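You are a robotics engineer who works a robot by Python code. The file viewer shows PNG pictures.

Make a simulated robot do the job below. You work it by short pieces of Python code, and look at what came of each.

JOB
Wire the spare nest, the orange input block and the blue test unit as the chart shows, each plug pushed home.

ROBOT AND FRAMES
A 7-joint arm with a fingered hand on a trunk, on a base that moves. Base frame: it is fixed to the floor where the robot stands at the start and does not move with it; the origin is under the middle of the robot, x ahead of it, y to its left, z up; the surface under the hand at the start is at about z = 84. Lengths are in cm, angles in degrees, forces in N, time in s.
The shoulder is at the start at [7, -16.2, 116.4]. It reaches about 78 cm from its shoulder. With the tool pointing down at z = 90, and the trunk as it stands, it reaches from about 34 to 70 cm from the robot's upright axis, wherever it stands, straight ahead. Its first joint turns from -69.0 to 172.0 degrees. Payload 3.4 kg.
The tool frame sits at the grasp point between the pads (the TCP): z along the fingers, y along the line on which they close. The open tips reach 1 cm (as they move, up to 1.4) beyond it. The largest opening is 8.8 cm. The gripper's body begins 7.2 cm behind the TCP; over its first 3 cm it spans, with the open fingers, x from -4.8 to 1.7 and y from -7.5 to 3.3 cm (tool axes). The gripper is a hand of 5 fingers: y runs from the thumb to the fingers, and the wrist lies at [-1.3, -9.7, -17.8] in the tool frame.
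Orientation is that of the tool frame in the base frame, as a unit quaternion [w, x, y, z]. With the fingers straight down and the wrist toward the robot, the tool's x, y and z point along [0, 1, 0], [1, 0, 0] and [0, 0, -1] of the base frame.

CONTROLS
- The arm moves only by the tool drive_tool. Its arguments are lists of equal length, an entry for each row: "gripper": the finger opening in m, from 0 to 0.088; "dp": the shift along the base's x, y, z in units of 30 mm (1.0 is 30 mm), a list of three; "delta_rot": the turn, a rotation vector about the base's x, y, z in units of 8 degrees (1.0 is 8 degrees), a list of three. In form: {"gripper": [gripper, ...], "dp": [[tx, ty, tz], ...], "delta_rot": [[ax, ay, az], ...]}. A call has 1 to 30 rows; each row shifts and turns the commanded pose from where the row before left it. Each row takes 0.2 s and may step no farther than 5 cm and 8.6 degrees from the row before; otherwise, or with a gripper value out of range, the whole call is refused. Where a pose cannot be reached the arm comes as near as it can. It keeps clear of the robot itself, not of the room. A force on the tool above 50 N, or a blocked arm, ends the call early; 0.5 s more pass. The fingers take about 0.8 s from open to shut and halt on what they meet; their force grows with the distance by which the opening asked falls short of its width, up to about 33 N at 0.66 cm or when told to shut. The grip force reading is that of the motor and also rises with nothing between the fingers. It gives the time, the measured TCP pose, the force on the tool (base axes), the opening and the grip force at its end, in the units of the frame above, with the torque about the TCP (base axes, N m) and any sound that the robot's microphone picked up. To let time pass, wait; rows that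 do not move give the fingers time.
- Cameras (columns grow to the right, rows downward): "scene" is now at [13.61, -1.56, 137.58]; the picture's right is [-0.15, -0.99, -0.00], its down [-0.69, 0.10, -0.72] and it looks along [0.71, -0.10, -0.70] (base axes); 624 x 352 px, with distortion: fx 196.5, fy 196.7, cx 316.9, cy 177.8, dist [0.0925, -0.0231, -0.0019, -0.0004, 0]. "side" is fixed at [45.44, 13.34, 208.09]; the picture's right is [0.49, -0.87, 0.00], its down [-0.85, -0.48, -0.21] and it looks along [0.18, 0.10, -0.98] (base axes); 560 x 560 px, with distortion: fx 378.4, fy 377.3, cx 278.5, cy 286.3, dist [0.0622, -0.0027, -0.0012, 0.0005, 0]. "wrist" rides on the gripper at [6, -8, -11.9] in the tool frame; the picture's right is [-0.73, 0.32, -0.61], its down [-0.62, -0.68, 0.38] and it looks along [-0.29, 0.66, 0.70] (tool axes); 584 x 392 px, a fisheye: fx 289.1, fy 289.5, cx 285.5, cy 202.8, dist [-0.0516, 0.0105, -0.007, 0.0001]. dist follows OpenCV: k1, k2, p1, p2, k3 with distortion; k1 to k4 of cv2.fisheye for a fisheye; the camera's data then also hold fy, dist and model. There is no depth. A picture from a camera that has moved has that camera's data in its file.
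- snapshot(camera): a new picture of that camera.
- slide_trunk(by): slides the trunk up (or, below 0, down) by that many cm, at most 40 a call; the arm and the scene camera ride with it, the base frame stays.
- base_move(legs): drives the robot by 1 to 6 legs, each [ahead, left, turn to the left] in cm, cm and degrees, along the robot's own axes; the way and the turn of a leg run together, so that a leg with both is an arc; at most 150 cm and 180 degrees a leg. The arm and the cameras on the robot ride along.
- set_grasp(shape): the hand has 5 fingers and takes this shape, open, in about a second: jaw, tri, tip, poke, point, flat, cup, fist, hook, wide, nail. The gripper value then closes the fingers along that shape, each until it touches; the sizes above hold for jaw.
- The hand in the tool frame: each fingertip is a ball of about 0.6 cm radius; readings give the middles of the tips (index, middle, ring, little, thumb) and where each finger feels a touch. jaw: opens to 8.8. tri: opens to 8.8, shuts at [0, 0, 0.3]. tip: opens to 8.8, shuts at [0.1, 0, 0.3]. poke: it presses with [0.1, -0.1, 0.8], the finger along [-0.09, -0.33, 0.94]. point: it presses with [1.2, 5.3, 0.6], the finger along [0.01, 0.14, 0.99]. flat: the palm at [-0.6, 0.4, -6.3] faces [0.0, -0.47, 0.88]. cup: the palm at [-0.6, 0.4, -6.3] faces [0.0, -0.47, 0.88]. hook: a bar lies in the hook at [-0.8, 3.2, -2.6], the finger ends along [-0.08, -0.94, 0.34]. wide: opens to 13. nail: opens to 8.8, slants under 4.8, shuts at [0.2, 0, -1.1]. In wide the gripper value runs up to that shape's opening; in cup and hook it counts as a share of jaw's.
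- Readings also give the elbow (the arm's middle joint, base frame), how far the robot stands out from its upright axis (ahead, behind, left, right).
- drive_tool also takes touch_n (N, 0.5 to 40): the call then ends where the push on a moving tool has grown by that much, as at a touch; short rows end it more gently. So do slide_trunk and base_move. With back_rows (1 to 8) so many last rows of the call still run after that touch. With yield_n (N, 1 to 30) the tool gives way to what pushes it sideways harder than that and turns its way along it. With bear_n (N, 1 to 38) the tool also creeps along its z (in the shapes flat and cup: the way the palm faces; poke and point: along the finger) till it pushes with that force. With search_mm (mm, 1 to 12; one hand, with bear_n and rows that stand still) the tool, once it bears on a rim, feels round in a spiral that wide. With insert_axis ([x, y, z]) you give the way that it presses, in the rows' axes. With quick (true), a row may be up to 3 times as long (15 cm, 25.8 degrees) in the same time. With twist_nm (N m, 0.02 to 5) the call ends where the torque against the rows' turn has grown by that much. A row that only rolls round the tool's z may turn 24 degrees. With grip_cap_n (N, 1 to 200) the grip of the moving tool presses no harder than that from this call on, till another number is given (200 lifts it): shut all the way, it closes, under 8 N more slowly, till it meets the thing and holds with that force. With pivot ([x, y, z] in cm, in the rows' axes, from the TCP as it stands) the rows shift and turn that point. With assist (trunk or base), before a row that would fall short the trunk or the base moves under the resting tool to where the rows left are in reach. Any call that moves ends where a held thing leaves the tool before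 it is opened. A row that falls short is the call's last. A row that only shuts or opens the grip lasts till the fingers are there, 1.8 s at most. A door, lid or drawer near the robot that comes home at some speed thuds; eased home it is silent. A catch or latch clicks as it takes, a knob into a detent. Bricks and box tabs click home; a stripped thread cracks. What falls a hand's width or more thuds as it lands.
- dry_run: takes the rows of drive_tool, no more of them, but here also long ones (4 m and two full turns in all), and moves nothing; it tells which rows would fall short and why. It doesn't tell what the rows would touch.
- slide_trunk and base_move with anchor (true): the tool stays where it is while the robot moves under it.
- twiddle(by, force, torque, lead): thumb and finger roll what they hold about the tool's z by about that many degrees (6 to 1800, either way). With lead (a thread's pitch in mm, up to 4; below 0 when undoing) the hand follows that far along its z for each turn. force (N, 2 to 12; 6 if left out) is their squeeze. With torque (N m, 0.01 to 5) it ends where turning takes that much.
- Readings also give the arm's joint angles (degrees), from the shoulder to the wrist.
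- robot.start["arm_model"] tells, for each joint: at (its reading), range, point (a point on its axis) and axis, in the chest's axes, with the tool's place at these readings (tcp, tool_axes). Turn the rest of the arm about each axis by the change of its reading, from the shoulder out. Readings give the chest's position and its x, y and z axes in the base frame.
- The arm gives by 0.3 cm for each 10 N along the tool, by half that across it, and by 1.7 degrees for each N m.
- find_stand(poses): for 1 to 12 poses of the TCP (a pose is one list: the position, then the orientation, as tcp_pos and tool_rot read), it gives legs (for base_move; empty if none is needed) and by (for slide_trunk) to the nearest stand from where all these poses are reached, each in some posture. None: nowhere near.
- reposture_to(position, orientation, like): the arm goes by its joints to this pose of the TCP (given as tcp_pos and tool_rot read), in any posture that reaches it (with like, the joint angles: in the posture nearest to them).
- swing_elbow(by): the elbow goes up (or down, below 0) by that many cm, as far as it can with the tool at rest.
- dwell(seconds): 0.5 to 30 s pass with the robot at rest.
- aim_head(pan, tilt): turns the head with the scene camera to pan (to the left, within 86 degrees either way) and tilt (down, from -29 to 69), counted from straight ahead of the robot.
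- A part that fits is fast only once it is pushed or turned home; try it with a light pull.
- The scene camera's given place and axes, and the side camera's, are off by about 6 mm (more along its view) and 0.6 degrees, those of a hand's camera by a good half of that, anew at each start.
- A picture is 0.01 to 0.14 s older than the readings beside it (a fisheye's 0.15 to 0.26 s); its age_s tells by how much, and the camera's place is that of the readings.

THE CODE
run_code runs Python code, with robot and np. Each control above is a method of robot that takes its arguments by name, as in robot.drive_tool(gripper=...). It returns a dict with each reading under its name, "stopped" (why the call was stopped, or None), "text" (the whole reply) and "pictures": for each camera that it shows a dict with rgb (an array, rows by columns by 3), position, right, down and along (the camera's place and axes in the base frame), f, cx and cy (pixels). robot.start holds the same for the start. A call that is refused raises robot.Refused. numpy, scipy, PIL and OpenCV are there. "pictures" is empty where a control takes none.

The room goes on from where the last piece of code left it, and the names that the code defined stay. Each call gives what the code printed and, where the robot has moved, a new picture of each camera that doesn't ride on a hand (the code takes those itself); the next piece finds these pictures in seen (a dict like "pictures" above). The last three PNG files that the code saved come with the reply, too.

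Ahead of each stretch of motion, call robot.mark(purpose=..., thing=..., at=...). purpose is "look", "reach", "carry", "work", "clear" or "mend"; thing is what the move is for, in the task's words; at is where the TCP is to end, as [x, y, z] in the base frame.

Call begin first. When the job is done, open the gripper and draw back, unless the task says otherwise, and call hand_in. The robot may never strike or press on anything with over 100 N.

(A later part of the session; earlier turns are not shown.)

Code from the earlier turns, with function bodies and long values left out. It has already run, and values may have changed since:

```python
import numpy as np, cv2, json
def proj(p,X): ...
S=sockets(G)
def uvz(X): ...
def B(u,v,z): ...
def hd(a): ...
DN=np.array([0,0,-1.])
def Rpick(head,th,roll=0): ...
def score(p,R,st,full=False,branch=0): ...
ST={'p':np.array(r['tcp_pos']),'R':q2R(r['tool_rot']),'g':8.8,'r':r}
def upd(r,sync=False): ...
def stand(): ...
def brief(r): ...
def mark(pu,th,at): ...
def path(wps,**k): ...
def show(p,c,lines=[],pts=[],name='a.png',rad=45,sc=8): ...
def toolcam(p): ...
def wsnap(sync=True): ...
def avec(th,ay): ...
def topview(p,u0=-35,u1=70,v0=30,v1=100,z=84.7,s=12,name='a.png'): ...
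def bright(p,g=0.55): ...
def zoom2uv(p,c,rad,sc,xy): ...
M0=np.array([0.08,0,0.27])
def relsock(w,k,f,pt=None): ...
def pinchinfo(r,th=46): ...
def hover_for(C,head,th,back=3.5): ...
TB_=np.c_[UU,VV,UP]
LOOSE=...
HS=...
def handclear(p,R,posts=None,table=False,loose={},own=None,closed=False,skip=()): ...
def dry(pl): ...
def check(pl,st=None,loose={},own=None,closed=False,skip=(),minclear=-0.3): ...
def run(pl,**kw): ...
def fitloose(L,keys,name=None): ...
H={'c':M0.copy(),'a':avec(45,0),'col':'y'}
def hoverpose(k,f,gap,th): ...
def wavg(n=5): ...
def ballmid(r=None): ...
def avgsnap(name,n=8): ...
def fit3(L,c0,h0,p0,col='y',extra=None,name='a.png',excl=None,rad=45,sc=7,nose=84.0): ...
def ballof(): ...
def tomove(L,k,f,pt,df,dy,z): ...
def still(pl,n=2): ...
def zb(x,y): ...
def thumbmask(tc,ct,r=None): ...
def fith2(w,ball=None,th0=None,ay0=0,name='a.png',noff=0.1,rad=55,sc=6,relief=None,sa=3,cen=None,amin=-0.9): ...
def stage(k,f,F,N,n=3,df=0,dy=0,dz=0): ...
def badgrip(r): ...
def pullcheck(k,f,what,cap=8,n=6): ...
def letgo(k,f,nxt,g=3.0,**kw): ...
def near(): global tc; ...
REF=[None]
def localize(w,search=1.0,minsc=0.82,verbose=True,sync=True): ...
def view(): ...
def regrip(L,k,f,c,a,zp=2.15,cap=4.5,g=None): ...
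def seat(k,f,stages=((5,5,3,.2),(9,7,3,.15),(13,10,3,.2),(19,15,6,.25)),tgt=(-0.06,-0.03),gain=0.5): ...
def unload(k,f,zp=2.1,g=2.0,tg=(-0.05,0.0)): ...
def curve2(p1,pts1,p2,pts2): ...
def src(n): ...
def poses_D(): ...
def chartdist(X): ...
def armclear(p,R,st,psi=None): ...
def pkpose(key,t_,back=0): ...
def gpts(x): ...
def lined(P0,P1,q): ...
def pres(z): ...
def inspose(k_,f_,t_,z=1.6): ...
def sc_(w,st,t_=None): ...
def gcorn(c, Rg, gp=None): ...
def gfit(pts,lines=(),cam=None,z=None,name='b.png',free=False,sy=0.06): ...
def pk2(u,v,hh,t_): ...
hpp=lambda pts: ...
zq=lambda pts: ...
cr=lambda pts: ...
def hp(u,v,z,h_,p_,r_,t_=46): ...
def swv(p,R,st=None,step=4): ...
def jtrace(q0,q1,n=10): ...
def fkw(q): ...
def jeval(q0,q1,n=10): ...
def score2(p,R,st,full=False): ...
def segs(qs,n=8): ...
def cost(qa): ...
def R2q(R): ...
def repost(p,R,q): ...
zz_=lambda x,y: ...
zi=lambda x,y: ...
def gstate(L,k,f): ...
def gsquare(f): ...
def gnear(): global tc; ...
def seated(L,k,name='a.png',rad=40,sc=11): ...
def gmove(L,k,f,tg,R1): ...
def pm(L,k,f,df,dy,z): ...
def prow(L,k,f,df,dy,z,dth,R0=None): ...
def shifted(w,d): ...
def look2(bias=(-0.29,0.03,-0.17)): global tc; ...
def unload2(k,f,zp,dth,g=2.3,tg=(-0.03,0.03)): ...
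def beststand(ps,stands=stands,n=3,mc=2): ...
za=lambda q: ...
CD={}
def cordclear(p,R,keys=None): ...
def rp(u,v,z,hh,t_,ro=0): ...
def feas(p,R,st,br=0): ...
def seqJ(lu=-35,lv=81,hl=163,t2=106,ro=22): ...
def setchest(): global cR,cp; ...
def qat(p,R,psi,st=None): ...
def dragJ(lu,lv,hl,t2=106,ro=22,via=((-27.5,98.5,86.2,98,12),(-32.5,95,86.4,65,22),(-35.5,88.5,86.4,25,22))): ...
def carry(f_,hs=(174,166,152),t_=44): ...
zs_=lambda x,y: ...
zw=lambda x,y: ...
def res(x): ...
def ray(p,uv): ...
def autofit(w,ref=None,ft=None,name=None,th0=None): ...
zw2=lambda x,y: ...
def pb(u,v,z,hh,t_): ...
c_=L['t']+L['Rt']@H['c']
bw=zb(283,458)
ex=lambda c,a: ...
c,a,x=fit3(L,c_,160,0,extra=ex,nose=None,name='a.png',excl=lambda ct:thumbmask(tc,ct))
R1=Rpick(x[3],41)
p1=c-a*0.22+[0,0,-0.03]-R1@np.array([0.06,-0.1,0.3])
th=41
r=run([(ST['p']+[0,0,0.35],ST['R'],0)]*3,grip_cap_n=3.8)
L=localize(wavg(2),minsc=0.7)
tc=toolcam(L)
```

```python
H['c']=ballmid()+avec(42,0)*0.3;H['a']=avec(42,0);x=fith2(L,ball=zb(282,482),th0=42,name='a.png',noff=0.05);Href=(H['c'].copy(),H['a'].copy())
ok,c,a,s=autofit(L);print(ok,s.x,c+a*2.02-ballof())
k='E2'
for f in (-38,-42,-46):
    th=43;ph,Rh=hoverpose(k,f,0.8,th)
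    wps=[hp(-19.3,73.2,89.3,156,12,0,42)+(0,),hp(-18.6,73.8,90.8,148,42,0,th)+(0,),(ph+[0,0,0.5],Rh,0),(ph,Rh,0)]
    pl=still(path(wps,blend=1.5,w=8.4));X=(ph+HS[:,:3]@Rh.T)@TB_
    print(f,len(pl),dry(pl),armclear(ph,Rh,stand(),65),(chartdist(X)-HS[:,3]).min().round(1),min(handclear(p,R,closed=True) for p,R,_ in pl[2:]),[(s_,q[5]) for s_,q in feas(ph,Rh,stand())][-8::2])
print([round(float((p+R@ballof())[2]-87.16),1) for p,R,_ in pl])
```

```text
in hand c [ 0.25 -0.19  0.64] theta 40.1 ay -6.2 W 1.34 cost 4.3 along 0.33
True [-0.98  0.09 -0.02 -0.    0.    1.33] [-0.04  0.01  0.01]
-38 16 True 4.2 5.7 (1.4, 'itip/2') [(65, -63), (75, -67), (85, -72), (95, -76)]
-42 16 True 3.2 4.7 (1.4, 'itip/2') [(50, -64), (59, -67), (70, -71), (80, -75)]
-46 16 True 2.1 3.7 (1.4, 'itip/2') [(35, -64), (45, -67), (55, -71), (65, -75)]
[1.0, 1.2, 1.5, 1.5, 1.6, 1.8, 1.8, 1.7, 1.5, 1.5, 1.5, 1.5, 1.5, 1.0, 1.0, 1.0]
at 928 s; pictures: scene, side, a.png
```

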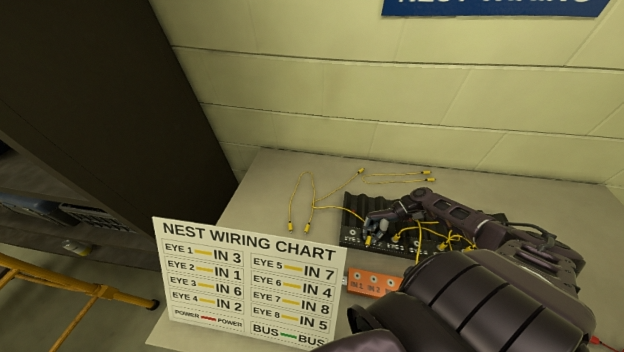

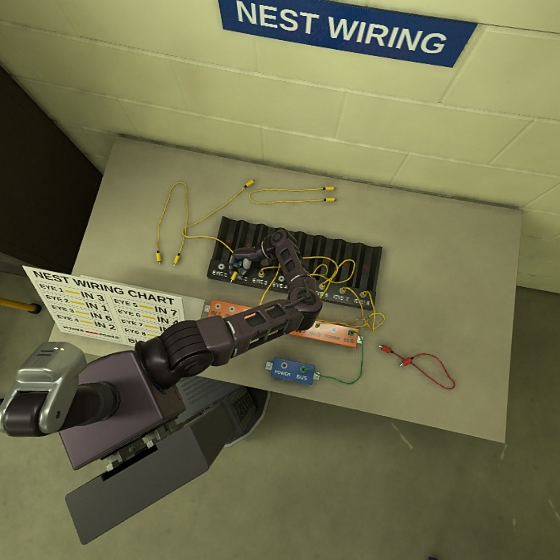

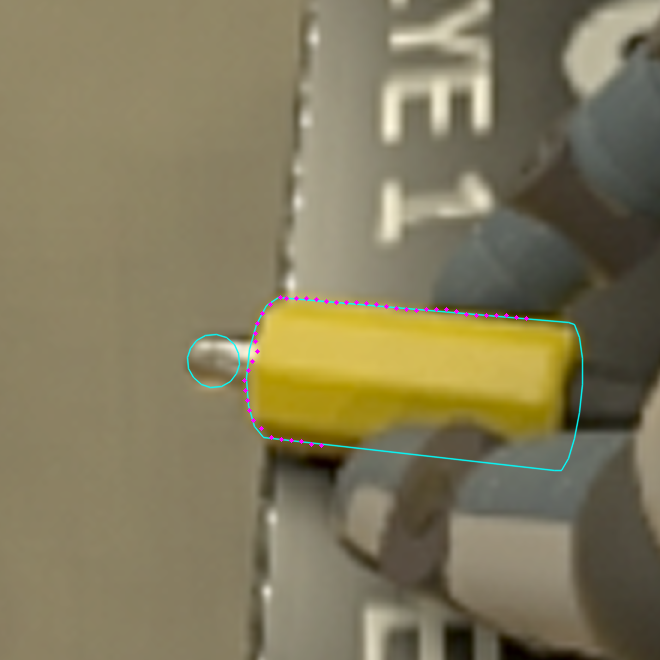

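```python
SV=[]
def servo(k,f,zs=(0.42,),F=2.5,N=4,dz=0.35):
    global tc
    for z in tuple(zs)+(None,):
        r=ST['r']
        if r['opening']<0.3: print('plug gone');return None
        L=localize(wsnap(False),verbose=False,minsc=0.75);ok,c,a,s=autofit(L);SV.append((L,r))
        if not ok: print('fit bad',s.cost,s.x);return L
        H['c'],H['a']=c,a;d=relsock(L,k,f,ballof());aw=L['Rt']@a
        print('t',r['t'],'pivot %.1f lean f %.0f y %.0f'%(s.x[0],-np.degrees(np.arcsin(aw@hd(f))),-np.degrees(np.arcsin(aw@hd(f+90)))),'ball',d,'cost %.1f'%s.cost)
        if z is None and np.hypot(*d[:2])<0.3:
            p1=tomove(L,k,f,ballof(),0,0,d[2]-0.08);R=ST['R']
            run([(p1,R,0)],grip_cap_n=N) if np.hypot(*d[:2])>0.1 else None
            stage(k,f,F,N,dz=dz+max(0,d[2]-0.45),df=0 if np.hypot(*d[:2])>0.1 else -d[0],dy=0 if np.hypot(*d[:2])>0.1 else -d[1]);return view()
        run([(tomove(L,k,f,ballof(),0,0,z or 0.35),ST['R'],0)]*2,grip_cap_n=N)
    return near()
f=-41;th=43;ph,Rh=hoverpose(k,f,0.8,th)
wps=[hp(-19.3,73.2,89.3,156,12,0,42)+(0,),hp(-18.6,73.8,90.8,148,42,0,th)+(0,),(ph+[0,0,0.5],Rh,0),(ph,Rh,0)]
pl=still(path(wps,blend=1.5,w=8.4),1);REF[0]=None
mark('carry','yellow plug to EYE2',ph)
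r=run(pl,grip_cap_n=3.9)
L=servo(k,f)
for i,(w_,r_) in enumerate(SV[-2:]): autofit(w_,ft=r_['fingertips'],name='bc'[i]+'.png')
```

```text
t 931.0 uvz [-17.85  74.98  91.15] err [-0.1  -0.51  0.3 ] [ 0.14 -0.2   0.1 ] F [-0.6, 0.3, -0.5] open 0.79 3.2 q [-41.  22.  10. 136. -18. -57.  -4.] stop None
   | touch: [[0.03, 0.61, 0.31], -, -, -, [0.04, -0.84, 0.3]]
   | joints allow a turn about the tool's z of: [20.0, -90.0]
t 931.0 pivot 3.4 lean f 0 y 6 ball [-0.18 -0.15  1.06] cost 6.9
t 931.8 uvz [-18.04  75.32  90.28] err [ 0.06 -0.23  0.01] [ 0.02 -0.04  0.03] F [0.6, 0.7, 0.4] open 0.79 2.7 q [-40.  22.  10. 134. -18. -56.  -4.] stop None
   | touch: [[-0.01, 0.62, 0.29], -, -, -, [-0.01, -0.77, 0.3]]
   | joints allow a turn about the tool's z of: [20.0, -90.0]
t 931.8 pivot 3.6 lean f 1 y 6 ball [0.01 0.02 0.49] cost 5.4
t 933.0 uvz [-18.02  75.36  90.16] err [ 0.1  -0.23  0.22] [ 0.03 -0.03 -0.04] F [1.4, -0.6, 2.9] open 0.83 3.3 q [-40.  21.  10. 134. -18. -56.  -4.] stop None
   | mean force: [0.27, 0.41, 2.35]
   | touch: [[0.05, 0.67, 0.25], -, -, -, [-0.04, -0.78, 0.36]]
   | joints allow a turn about the tool's z of: [20.0, -90.0]
   index centre f 0.11 y 1.06 a 0.09 contact-centre f -0.10 y -0.39 a -0.12
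   thumb centre f -0.03 y -1.19 a -0.06 contact-centre f 0.18 y 0.41 a 0.04
rings ['E1'] letters 0 shift uvz [-0.22 -0.22 -0.13] rot [-0.01  0.    0.01] rms px 0.04
F [0.08 0.48 2.35] pinch [-0.22  0.29  2.55]
at 933 s; pictures: scene, side, a.png, b.png, c.png
```

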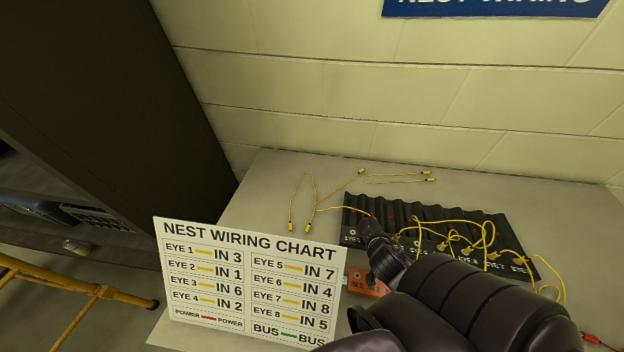

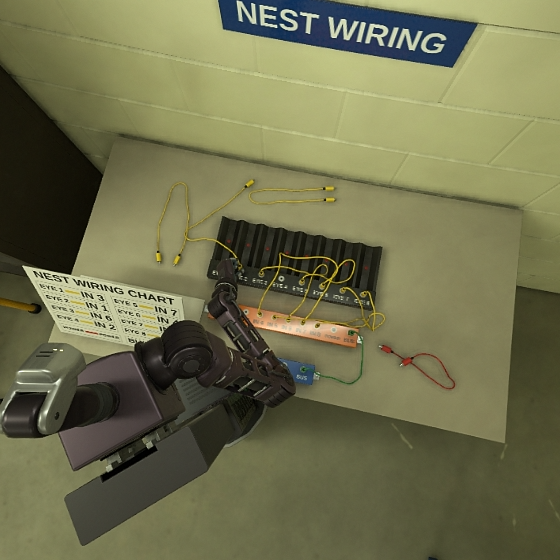

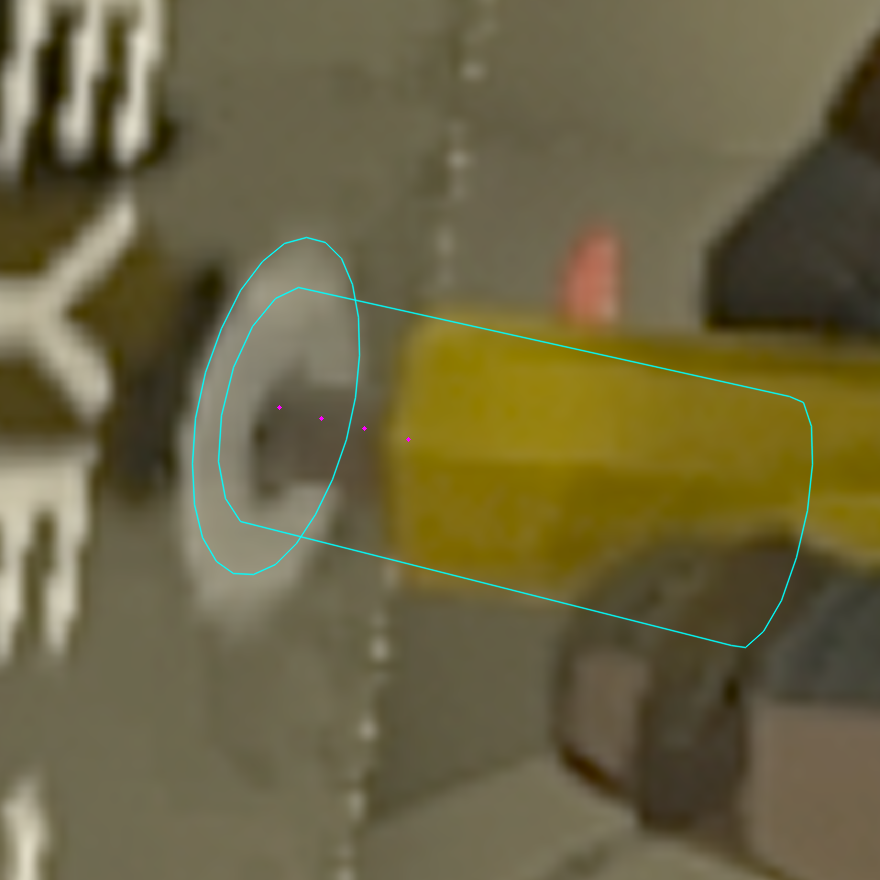

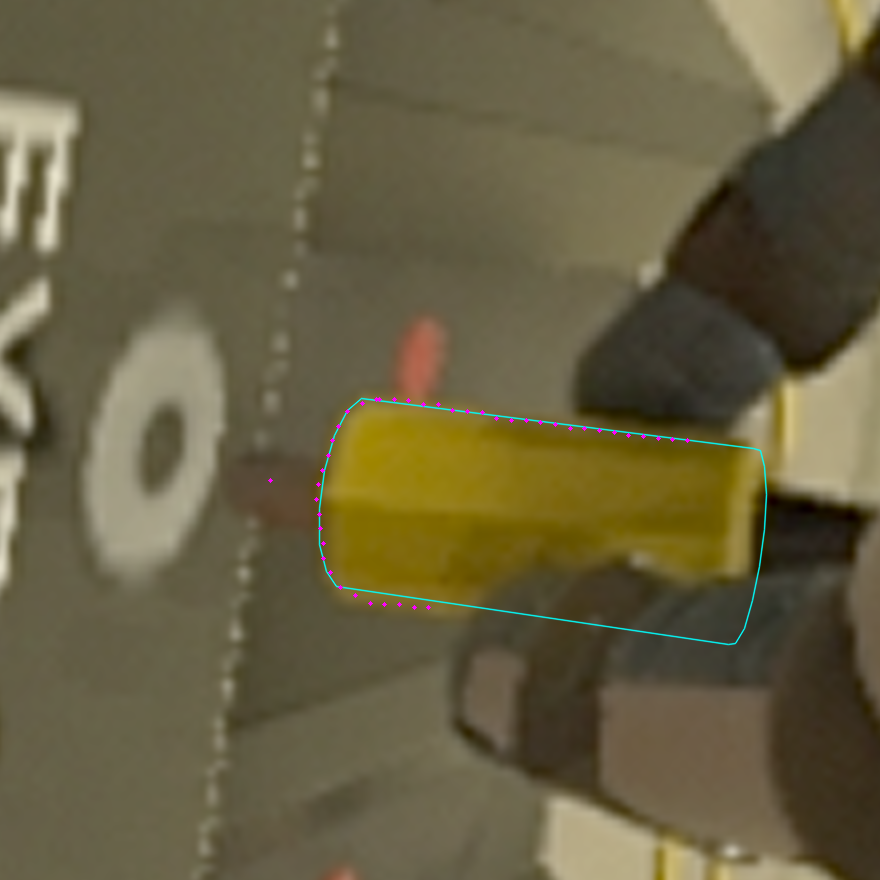

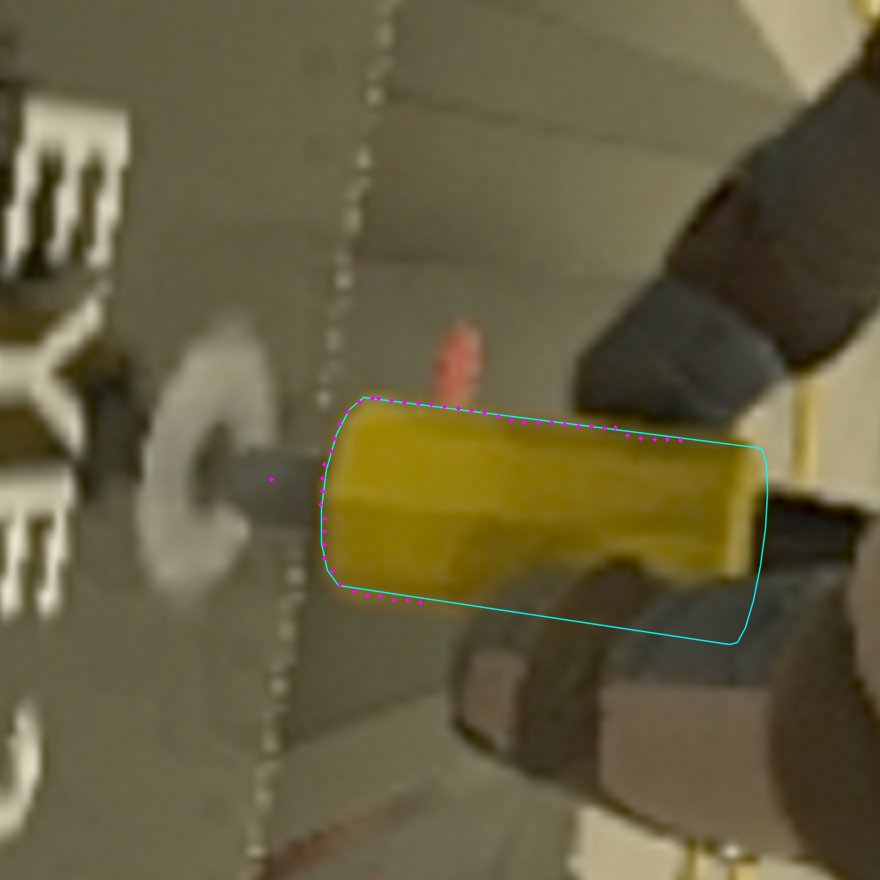

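```python
REF[0]=SV[0][0];L=view()
d=relsock(L,k,f,ballmid())
r=stage(k,f,4.5,4.6,n=3,df=np.clip(-0.06-d[0],-.12,.12),dy=np.clip((0.1-d[1]),-.12,.12),dz=0.2);L=view()
```

```text
rings ['E1'] letters 8 shift uvz [-0.31  0.07 -0.27] rot [0.03 0.01 0.  ] rms px 0.05
F [0.08 0.48 2.35] pinch [-0.05  0.54  2.4 ]
t 933.7 uvz [-17.89  75.22  90.06] err [-0.03 -0.4   0.43] [ 0.08 -0.02  0.03] F [0.6, -0.1, 3.9] open 0.93 4.5 q [-40.  21.  10. 134. -18. -55.  -4.] stop None
   | mean force: [0.19, 0.46, 4.15]
   | touch: [[-0.01, 0.61, 0.3], -, -, -, [0.06, -0.76, 0.32]]
   | joints allow a turn about the tool's z of: [20.0, -90.0]
   index centre f 0.01 y 1.04 a 0.03 contact-centre f 0.07 y -0.43 a -0.07
   thumb centre f 0.05 y -1.15 a -0.01 contact-centre f -0.00 y 0.39 a 0.03
rings ['E1'] letters 8 shift uvz [-0.34  0.1  -0.25] rot [-0.    0.01 -0.04] rms px 0.09
F [-0.01  0.5   4.15] pinch [-0.09  0.39  2.35]
at 934 s; pictures: scene, side, a.png
```

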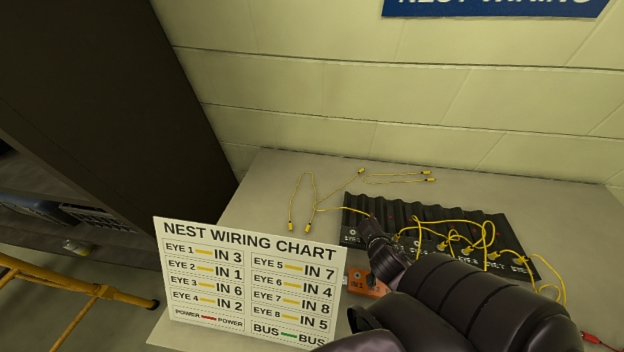

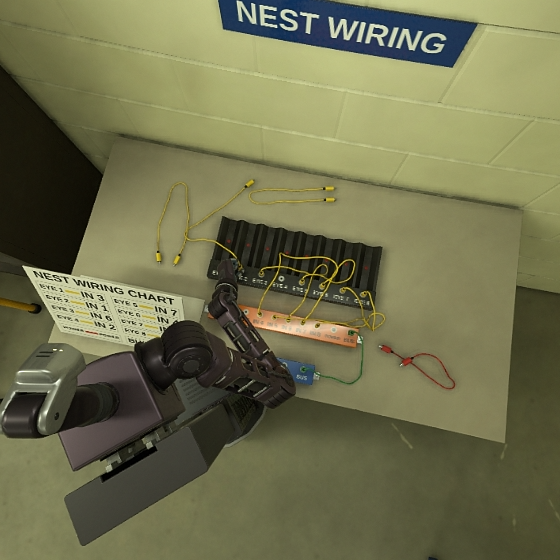

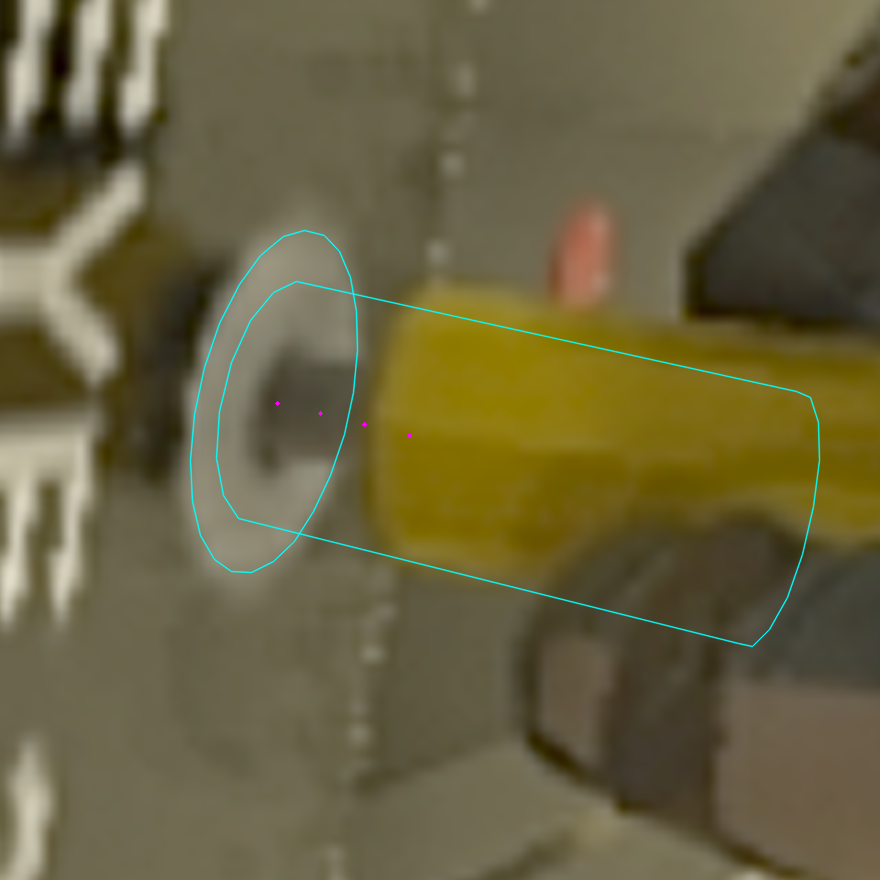

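```python
mark('work','yellow plug into EYE2',S['E2']+[0,0,1.8])
r=stage(k,f,4.5,4.8,n=3,df=0.02,dy=-0.25,dz=0.1);L=view()
if not badgrip(r):
    ok,L=seat(k,f,stages=((6,5.8,2,.15),(9,7.5,3,.2),(13,10,3,.25),(19,14,6,.25)));print(ok)
```

```text
t 934.6 uvz [-17.81  75.07  90.01] err [-0.03 -0.25  0.33] [0.07 0.05 0.02] F [0.8, 0.8, 4.4] open 0.93 4.2 q [-41.  21.  10. 134. -18. -55.  -4.] stop None
   | mean force: [0.53, 0.96, 4.64]
   | touch: [[0.02, 0.64, 0.23], -, -, -, [0.0, -0.67, 0.36]]
   | joints allow a turn about the tool's z of: [20.0, -90.0]
   index centre f 0.01 y 1.04 a 0.03 contact-centre f 0.00 y -0.40 a -0.10
   thumb centre f 0.01 y -1.17 a -0.11 contact-centre f 0.11 y 0.50 a 0.12
rings ['E1'] letters 8 shift uvz [-0.24  0.08 -0.26] rot [-0.02 -0.01 -0.02] rms px 0.05
F [0.1  1.09 4.64] pinch [-0.04  0.2   2.33]
t 935.2 uvz [-17.6   75.06  89.85] err [-0.   -0.41  0.29] [ 0.09 -0.   -0.18] F [-0.1, 1.2, 5.8] open 0.98 5.8 q [-41.  21.  10. 134. -19. -54.  -3.] stop None
   | touch: [[0.01, 0.7, 0.3], -, -, -, [-0.07, -0.74, 0.18]]
   | joints allow a turn about the tool's z of: [20.0, -90.0]
   index centre f 0.02 y 0.96 a 0.14 contact-centre f 0.06 y -0.26 a -0.16
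   thumb centre f -0.01 y -1.13 a -0.13 contact-centre f 0.06 y 0.39 a -0.04
rings ['E1'] letters 8 shift uvz [-0.42  0.13 -0.11] rot [-0.05 -0.    0.05] rms px 0.04
F [-0.58  1.06  5.8 ] pinch [-0.08  0.13  2.3 ]
t 936.0 uvz [-17.59  75.01  89.66] err [-0.02 -0.4   0.14] [ 0.18  0.01 -0.1 ] F [0.3, 0.7, 8.0] open 0.69 7.7 q [-41.  21.  10. 133. -19. -54.  -3.] stop None
   | mean force: [0.94, 1.53, 7.45]
   | touch: [[-0.05, 0.72, 0.41], -, -, -, [-0.14, -0.76, 0.19]]
   | joints allow a turn about the tool's z of: [20.0, -90.0]
   index centre f 0.11 y 0.99 a -0.04 contact-centre f 0.08 y -0.27 a 0.05
   thumb centre f 0.06 y -1.15 a -0.23 contact-centre f 0.05 y 0.39 a 0.02
rings ['E1'] letters 8 shift uvz [-0.34 -0.01 -0.27] rot [-0.06 -0.    0.03] rms px 0.07
F [0.24 1.78 7.45] pinch [-0.05  0.01  2.2 ]
t 936.8 uvz [-17.63  74.94  89.49] err [-0.02 -0.36  0.26] [ 0.18 -0.1  -0.06] F [0.0, 1.3, 10.9] open 0.79 9.5 q [-41.  20.  10. 133. -19. -53.  -3.] stop None
   | mean force: [0.95, 1.7, 10.19]
   | touch: [[0.06, 0.73, 0.32], -, -, -, [-0.13, -0.74, 0.2]]
   | joints allow a turn about the tool's z of: [20.0, -100.0]
   index centre f 0.03 y 0.98 a 0.09 contact-centre f 0.02 y -0.25 a -0.07
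   thumb centre f 0.06 y -1.15 a -0.23 contact-centre f 0.05 y 0.41 a 0.04
rings ['E1'] letters 8 shift uvz [-0.36  0.05 -0.22] rot [-0.07 -0.02  0.03] rms px 0.04
F [ 0.18  1.94 10.19] pinch [-0.09  0.03  1.95]
t 938.5 uvz [-17.64  74.91  88.35] err [-0.07 -0.35 -0.69] [ 0.23 -0.09 -0.05] F [0.0, 2.3, 13.2] open 0.65 13.8 q [-41.  20.  10. 130. -21. -51.  -3.] stop None
   | mean force: [-0.06, 1.42, 9.53]
   | touch: [[0.04, 0.78, 0.25], -, -, -, [-0.31, -0.58, 0.2]]
   | joints allow a turn about the tool's z of: [20.0, -100.0]
   | heard: snap
   index centre f -0.02 y 0.66 a 0.02 contact-centre f 0.04 y 0.12 a -0.06
   thumb centre f 0.22 y -0.73 a -0.48 contact-centre f 0.02 y 0.15 a 0.16
rings ['E1'] letters 8 shift uvz [-0.34  0.07 -0.2 ] rot [-0.07 -0.    0.02] rms px 0.09
F [-0.63  1.27  9.53] pinch [-0.09  0.03  1.02]
SNAP
True
at 939 s; pictures: scene, side, a.png
```

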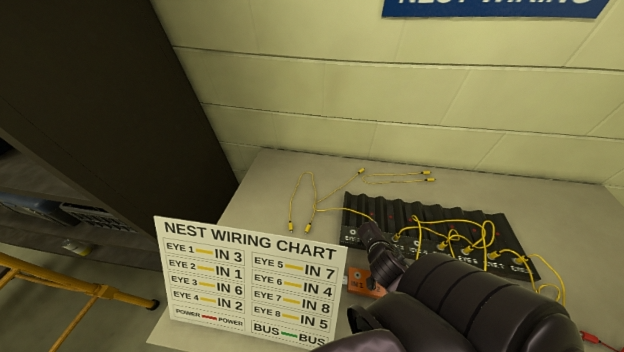

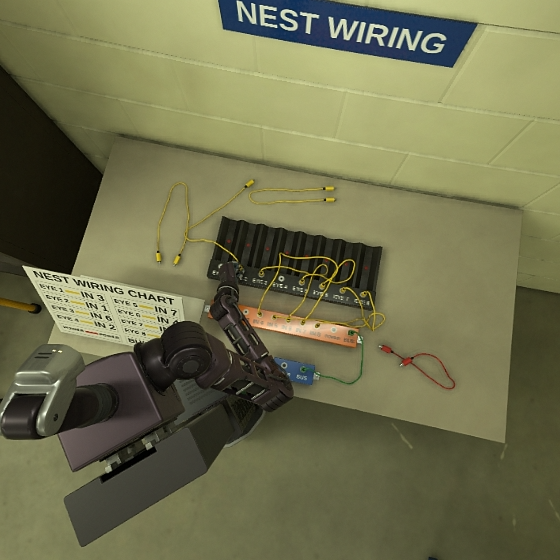

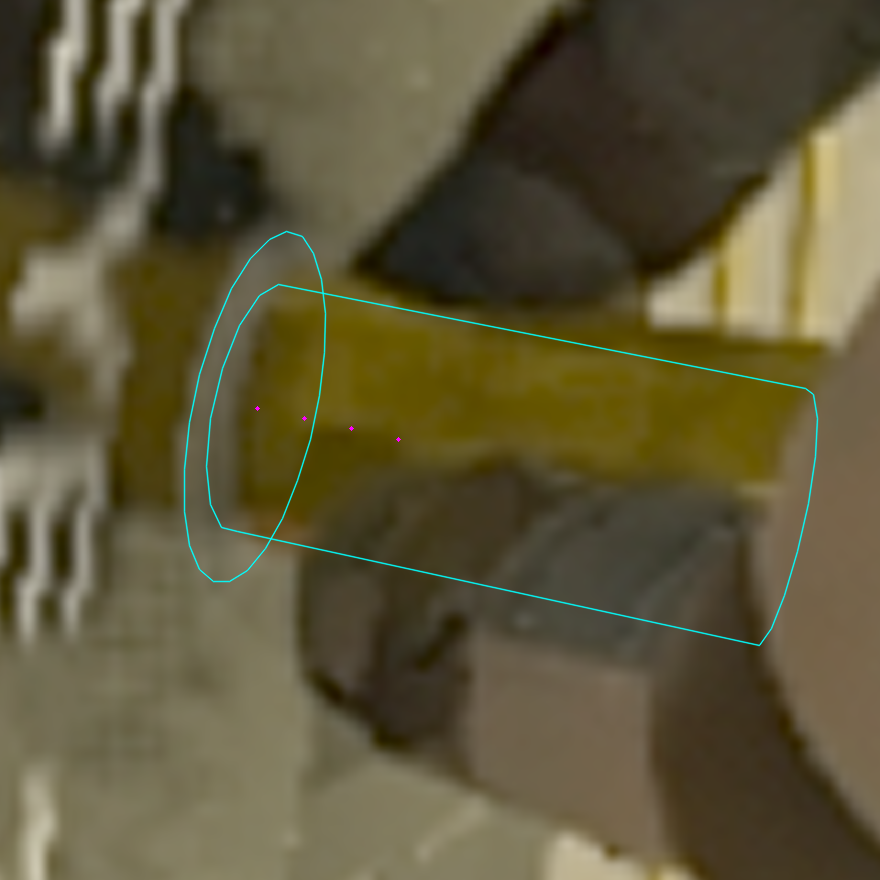

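```python
r=unload(k,f,zp=2.2);L=view();seated(L,k,'b.png')
r=regrip(L,k,f,S[k]+[0,0,1.35],DN,zp=2.1,cap=7)
L=pullcheck(k,f,'EYE2',cap=8,n=5);seated(L,k,'c.png')
```

```text
t 940.8 uvz [-17.54  74.87  89.62] err [-0.09 -0.5  -0.4 ] [-0.3   0.36 -0.05] F [-0.1, -0.2, 0.6] open 2.12 0.1 q [-41.  21.  10. 134. -19. -54.  -4.] stop None
   | mean force: [-0.31, 0.23, -0.34]
   | joints allow a turn about the tool's z of: [20.0, -90.0]
rings ['E1'] letters 8 shift uvz [-0.27  0.08 -0.16] rot [ 0.02  0.01 -0.05] rms px 0.05
F [-0.38  0.09 -0.34] pinch [-0.14 -0.11  2.06]
t 942.9 uvz [-17.54  75.06  89.67] err [-0.08 -0.33  0.2 ] [0.03 0.05 0.01] F [-0.9, -0.3, 1.1] open 0.55 7.0 q [-41.  21.  10. 133. -18. -54.  -4.] stop None
   | mean force: [-0.28, -0.25, 0.26]
   | touch: [[0.09, 0.85, 0.31], -, -, -, [-0.03, -0.61, 0.35]]
   | joints allow a turn about the tool's z of: [20.0, -90.0]
   index centre f 0.18 y 1.05 a 0.01 contact-centre f -0.16 y -0.20 a 0.02
   thumb centre f 0.07 y -0.95 a -0.05 contact-centre f 0.06 y 0.34 a 0.04
t 944.2 uvz [-17.44  75.22  89.85] err [ 0.1  -0.38  0.38] [-0.1  -0.03 -0.02] F [-0.6, -0.8, -5.0] open 0.57 8.3 q [-41.  21.  10. 134. -18. -54.  -4.] stop None
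   | mean force: [-0.96, -0.38, -3.23]
   | touch: [[0.1, 0.72, 0.3], -, -, -, [0.1, -0.5, 0.3]]
   | joints allow a turn about the tool's z of: [20.0, -90.0]
   index centre f 0.12 y 0.99 a 0.04 contact-centre f -0.11 y -0.27 a -0.00
   thumb centre f 0.00 y -1.02 a 0.11 contact-centre f 0.00 y 0.52 a -0.07
pull F [-0.6, -0.8, -5.0] pinch [0.21 0.06 2.08]
at 944 s; pictures: scene, side, a.png, b.png, c.png
```

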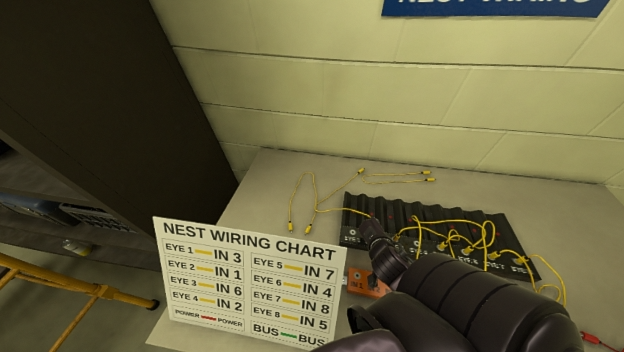

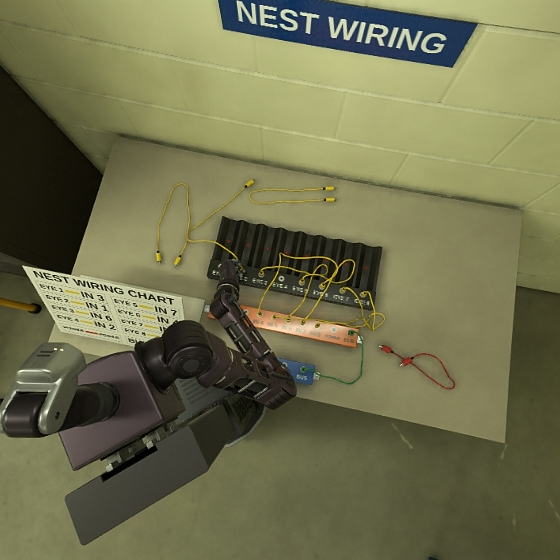

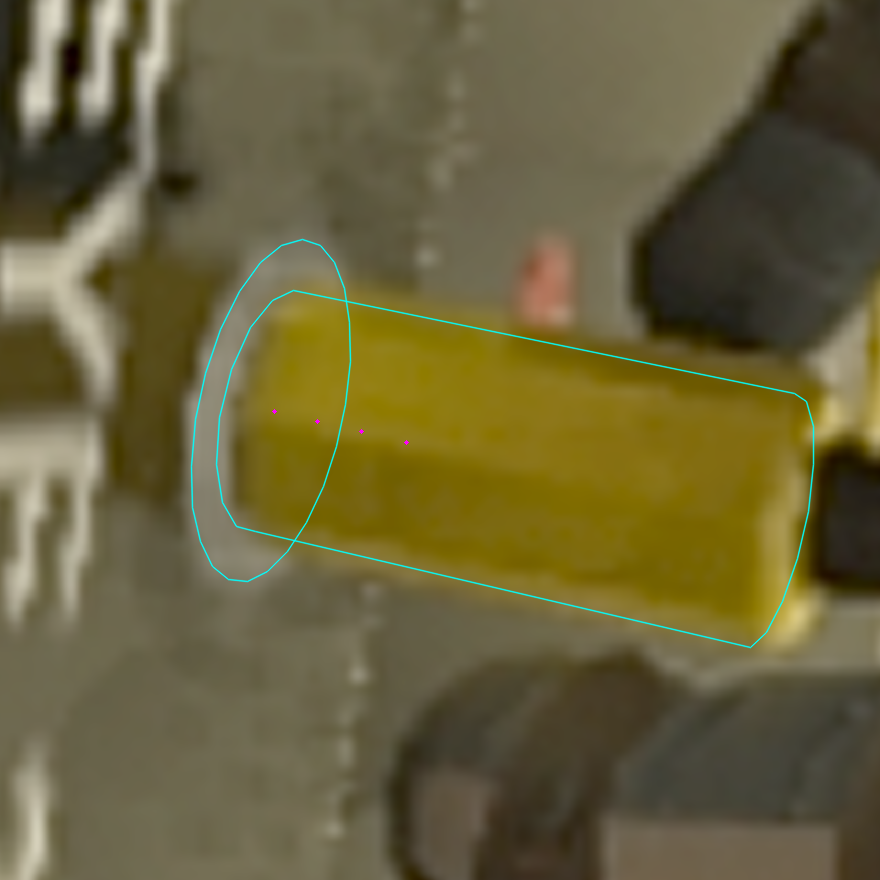

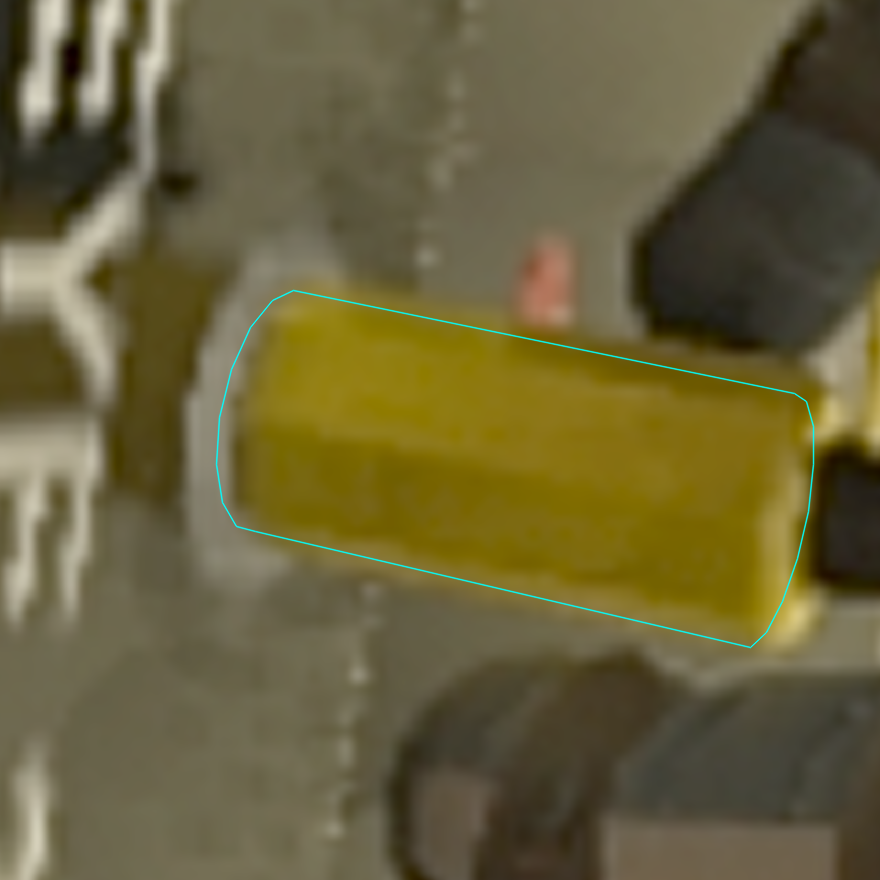

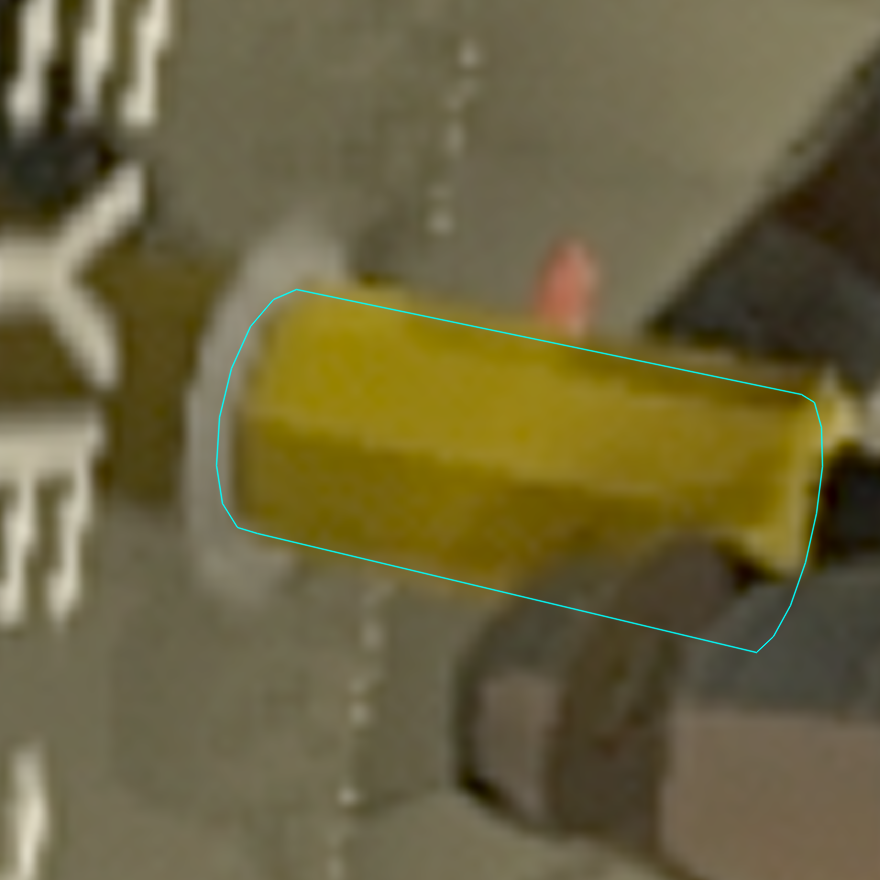

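```python
ps=avgsnap('side',8);pc=avgsnap('scene',8)
topview(ps,u0=-60,u1=0,v0=58,v1=115,z=84.6,s=16,name='a.png')
show(bright(pc,0.8),B(-32,80,87),name='b.png',rad=62,sc=7)
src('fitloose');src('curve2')
```

```text
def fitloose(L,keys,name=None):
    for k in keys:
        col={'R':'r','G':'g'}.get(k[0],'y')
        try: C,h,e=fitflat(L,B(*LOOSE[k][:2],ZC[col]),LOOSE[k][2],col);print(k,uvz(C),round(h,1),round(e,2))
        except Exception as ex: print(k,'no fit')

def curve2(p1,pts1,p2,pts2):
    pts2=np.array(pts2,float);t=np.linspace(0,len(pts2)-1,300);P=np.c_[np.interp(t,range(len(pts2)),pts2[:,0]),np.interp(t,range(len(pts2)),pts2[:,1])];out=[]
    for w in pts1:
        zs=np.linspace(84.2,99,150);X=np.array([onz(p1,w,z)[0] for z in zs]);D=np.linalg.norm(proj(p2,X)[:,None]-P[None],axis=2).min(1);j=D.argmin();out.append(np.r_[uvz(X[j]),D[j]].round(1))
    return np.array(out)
at 944 s; pictures: a.png, b.png
```

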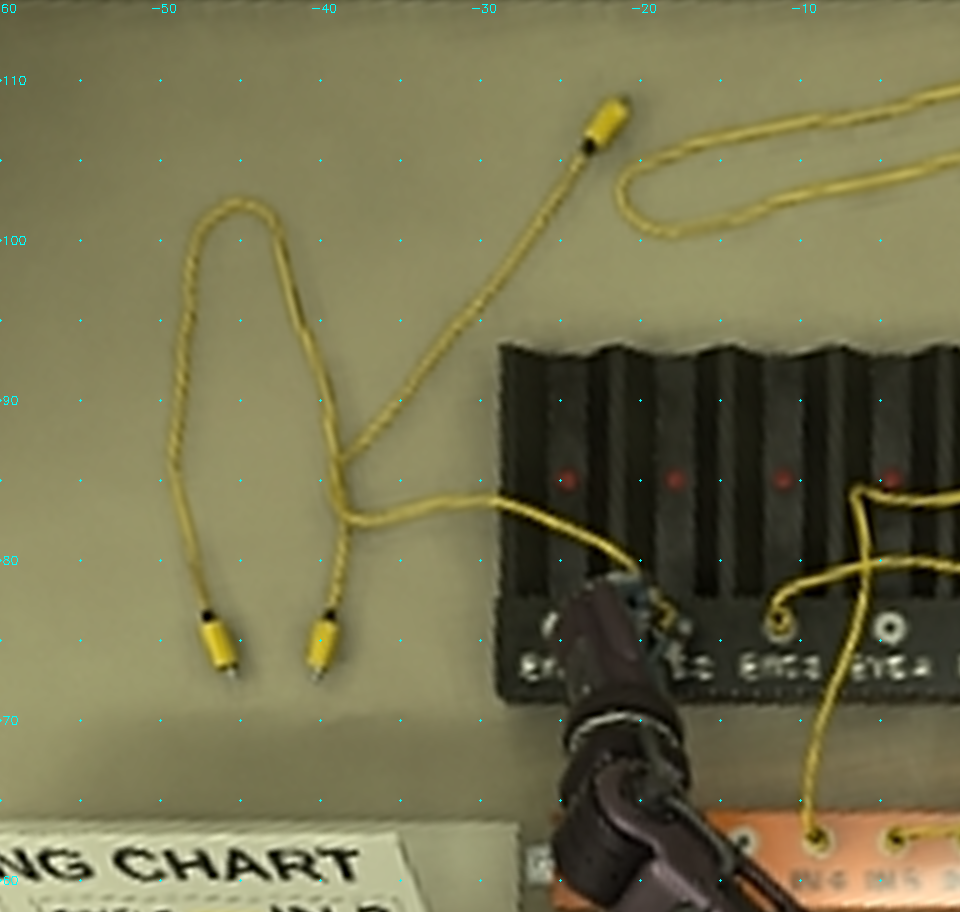

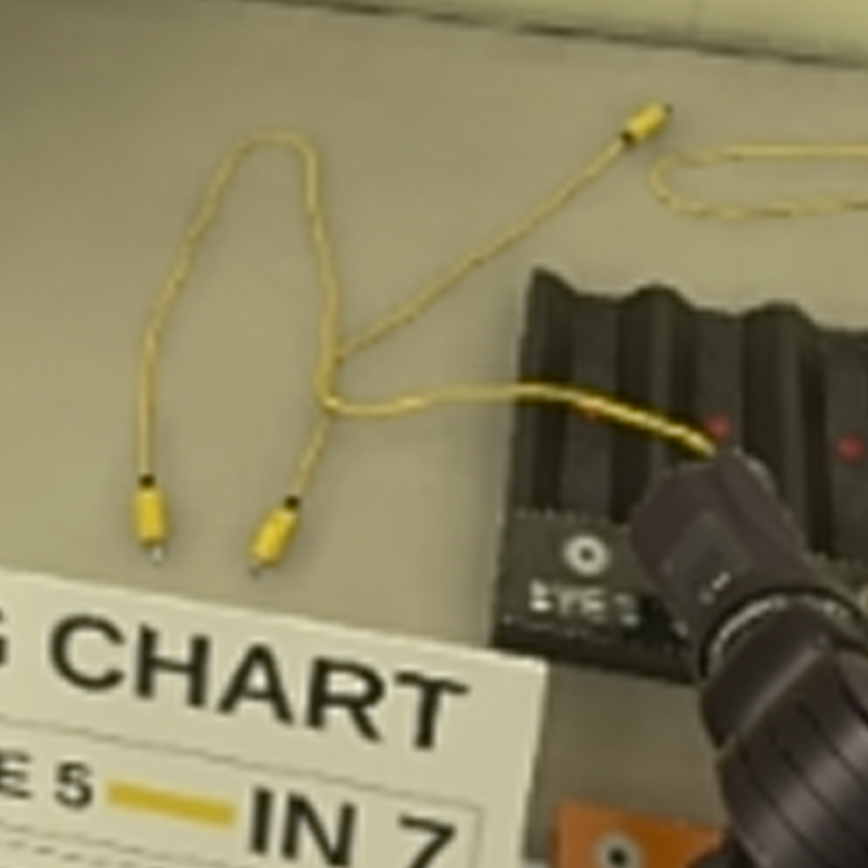

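```python
LOOSE.pop('J2',None);LOOSE['K2']=(-39.8,74.6,165);LOOSE['K1']=(-46.4,74.6,198);LOOSE['J1']=(-22,107.5,-38)
fitloose(ps,['K2','K1','J1'])
P1=[proj(ps,B(u,v,84.6))[0] for u,v in ((-20.6,79.6),(-22.5,80.9),(-25,82.1),(-29,83.7),(-33,83.3),(-37,82.4))]
P2=[zoom2uv(pc,B(-32,80,87),62,7,q) for q in ((335,405),(380,408),(450,394),(530,389),(600,406),(680,432),(715,450))]
cj=curve2(ps,P1,pc,P2);print(cj)
CD['J']=np.r_[[[-17.8,75.2,91.5,0],[-18.6,76,93.5,0]],cj]
```

```text
K2 [-39.82  74.83  84.63] 165.8 0.41
K1 [-46.35  74.73  84.63] 199.3 0.43
J1 [-22.05 107.33  84.63] -37.2 0.36
[[-19.   77.2  93.6   2.3]
 [-20.8  78.4  93.6   0. ]
 [-23.4  80.   92.2   0.1]
 [-27.7  82.2  89.9   0.1]
 [-32.2  82.4  87.6   0.1]
 [-36.6  82.   86.    0. ]]
at 944 s; pictures: none, as the robot has not moved
```

```python
th=47;h=165.8;C=B(-39.82,74.83,84.63);ph,Rh=hover_for(C,h,th,3.5);g=2.1
wps=[hp(-20.5,72,96,148,60,0,45)+(g,),hp(-26,72.5,97,160,25,0,47)+(g,),hp(-35,75,93,166,5,0,47)+(g,),(ph,Rh,g)]
pl=still(letgo('E2',f,wps,g=g));print([round(float(score(p,R,stand()))) for p,R,_ in pl])
print([(i,cordclear(p,R)) for i,(p,R,_) in enumerate(pl) if cordclear(p,R)]);print([armclear(p,R,stand(),45) for p,R,_ in pl])
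check(pl,loose=LOOSE,skip=('E2',),own='K2')
print([(s_,q[5]) for s_,q in feas(C-Rh@M0,Rh,stand())][::2])
```

```text
[13, 13, 11, 8, 7, 4, 3, 3, 5, 9, 12, 17, 21, 24, 24, 24, 24, 24, 24, 24, 24, 24]
[(0, [('J', 'rdip', 0.1)]), (1, [('J', 'rdip', 0.1)])]
[4.0, 4.0, 3.4, 2.8, 3.5, 4.7, 6.1, 7.7, 8.9, 9.6, 10.4, 11.3, 12.2, 12.8, 12.7, 12.5, 11.6, 10.2, 9.0, 8.3, 8.3, 8.3]
n 22 min score 3.2 clear (1.4, 'itip/2') at row 0
dry: would fall short: row 6, 7, 8 (row 6: joint 4 at its end (1 is at the shoulder); short by 0.7 cm and 3.0 degrees; another posture of the arm reaches the last pose; with assist the robot looks for a place from which the rows are in reach)
Traceback (most recent call last):
  File "code520", line 5, in <module>
    check(pl,loose=LOOSE,skip=('E2',),own='K2')
    ~~~~~^^^^^^^^^^^^^^^^^^^^^^^^^^^^^^^^^^^^^^
  File "code83", line 10, in check
    assert dry(pl) and cl[i][0]>minclear,'path not clear'
           ^^^^^^^^^^^^^^^^^^^^^^^^^^^^^
AssertionError: path not clear
at 944 s; pictures: scene, side
```

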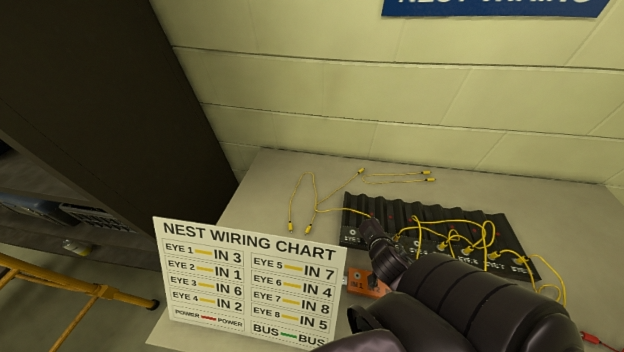

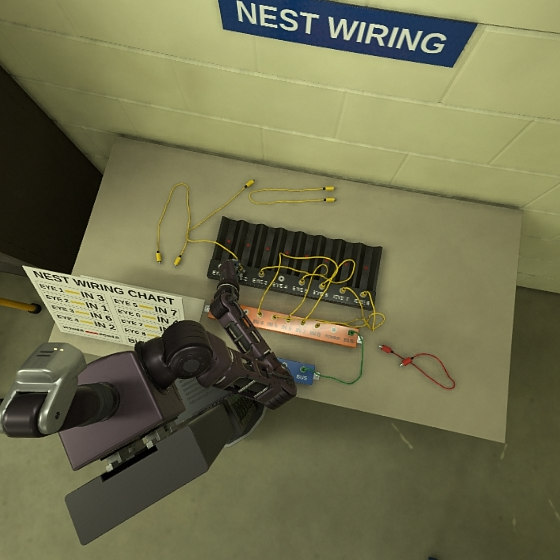

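```python
for w1 in ((-20.3,73,93,150,55),(-20.5,73.3,93.3,152,48)):
    wps=[hp(*w1,0,45)+(g,),hp(-24,73,95.5,160,22,0,47)+(g,),hp(-34,74.5,92.5,166,5,0,47)+(g,),(ph,Rh,g)]
    pl=still(letgo('E2',f,wps,g=g));print([round(float(score(p,R,stand()))) for p,R,_ in pl])
    print([(i,cordclear(p,R)) for i,(p,R,_) in enumerate(pl) if cordclear(p,R)],dry(pl),min(handclear(p,R) for p,R,_ in pl[4:]))
print([(s_,q[5]) for s_,q in feas(C-Rh@M0,Rh,stand())][::2])
```

```text
[13, 13, 11, 8, 8, 8, 8, 10, 12, 15, 18, 22, 23, 24, 24, 24, 24, 24, 24, 24, 24, 24]
[(0, [('J', 'rdip', 0.1)]), (1, [('J', 'rdip', 0.1)])] True (2.1, 'ttip/8')
[13, 13, 11, 8, 8, 8, 8, 10, 13, 16, 19, 22, 23, 24, 24, 24, 24, 24, 24, 24, 24, 24]
[(0, [('J', 'rdip', 0.1)]), (1, [('J', 'rdip', 0.1)])] True (2.0, 'ttip/8')
[(35, -77), (45, -71), (55, -65), (65, -60), (75, -55), (85, -50), (95, -46), (105, -44)]
at 944 s; pictures: scene, side
```

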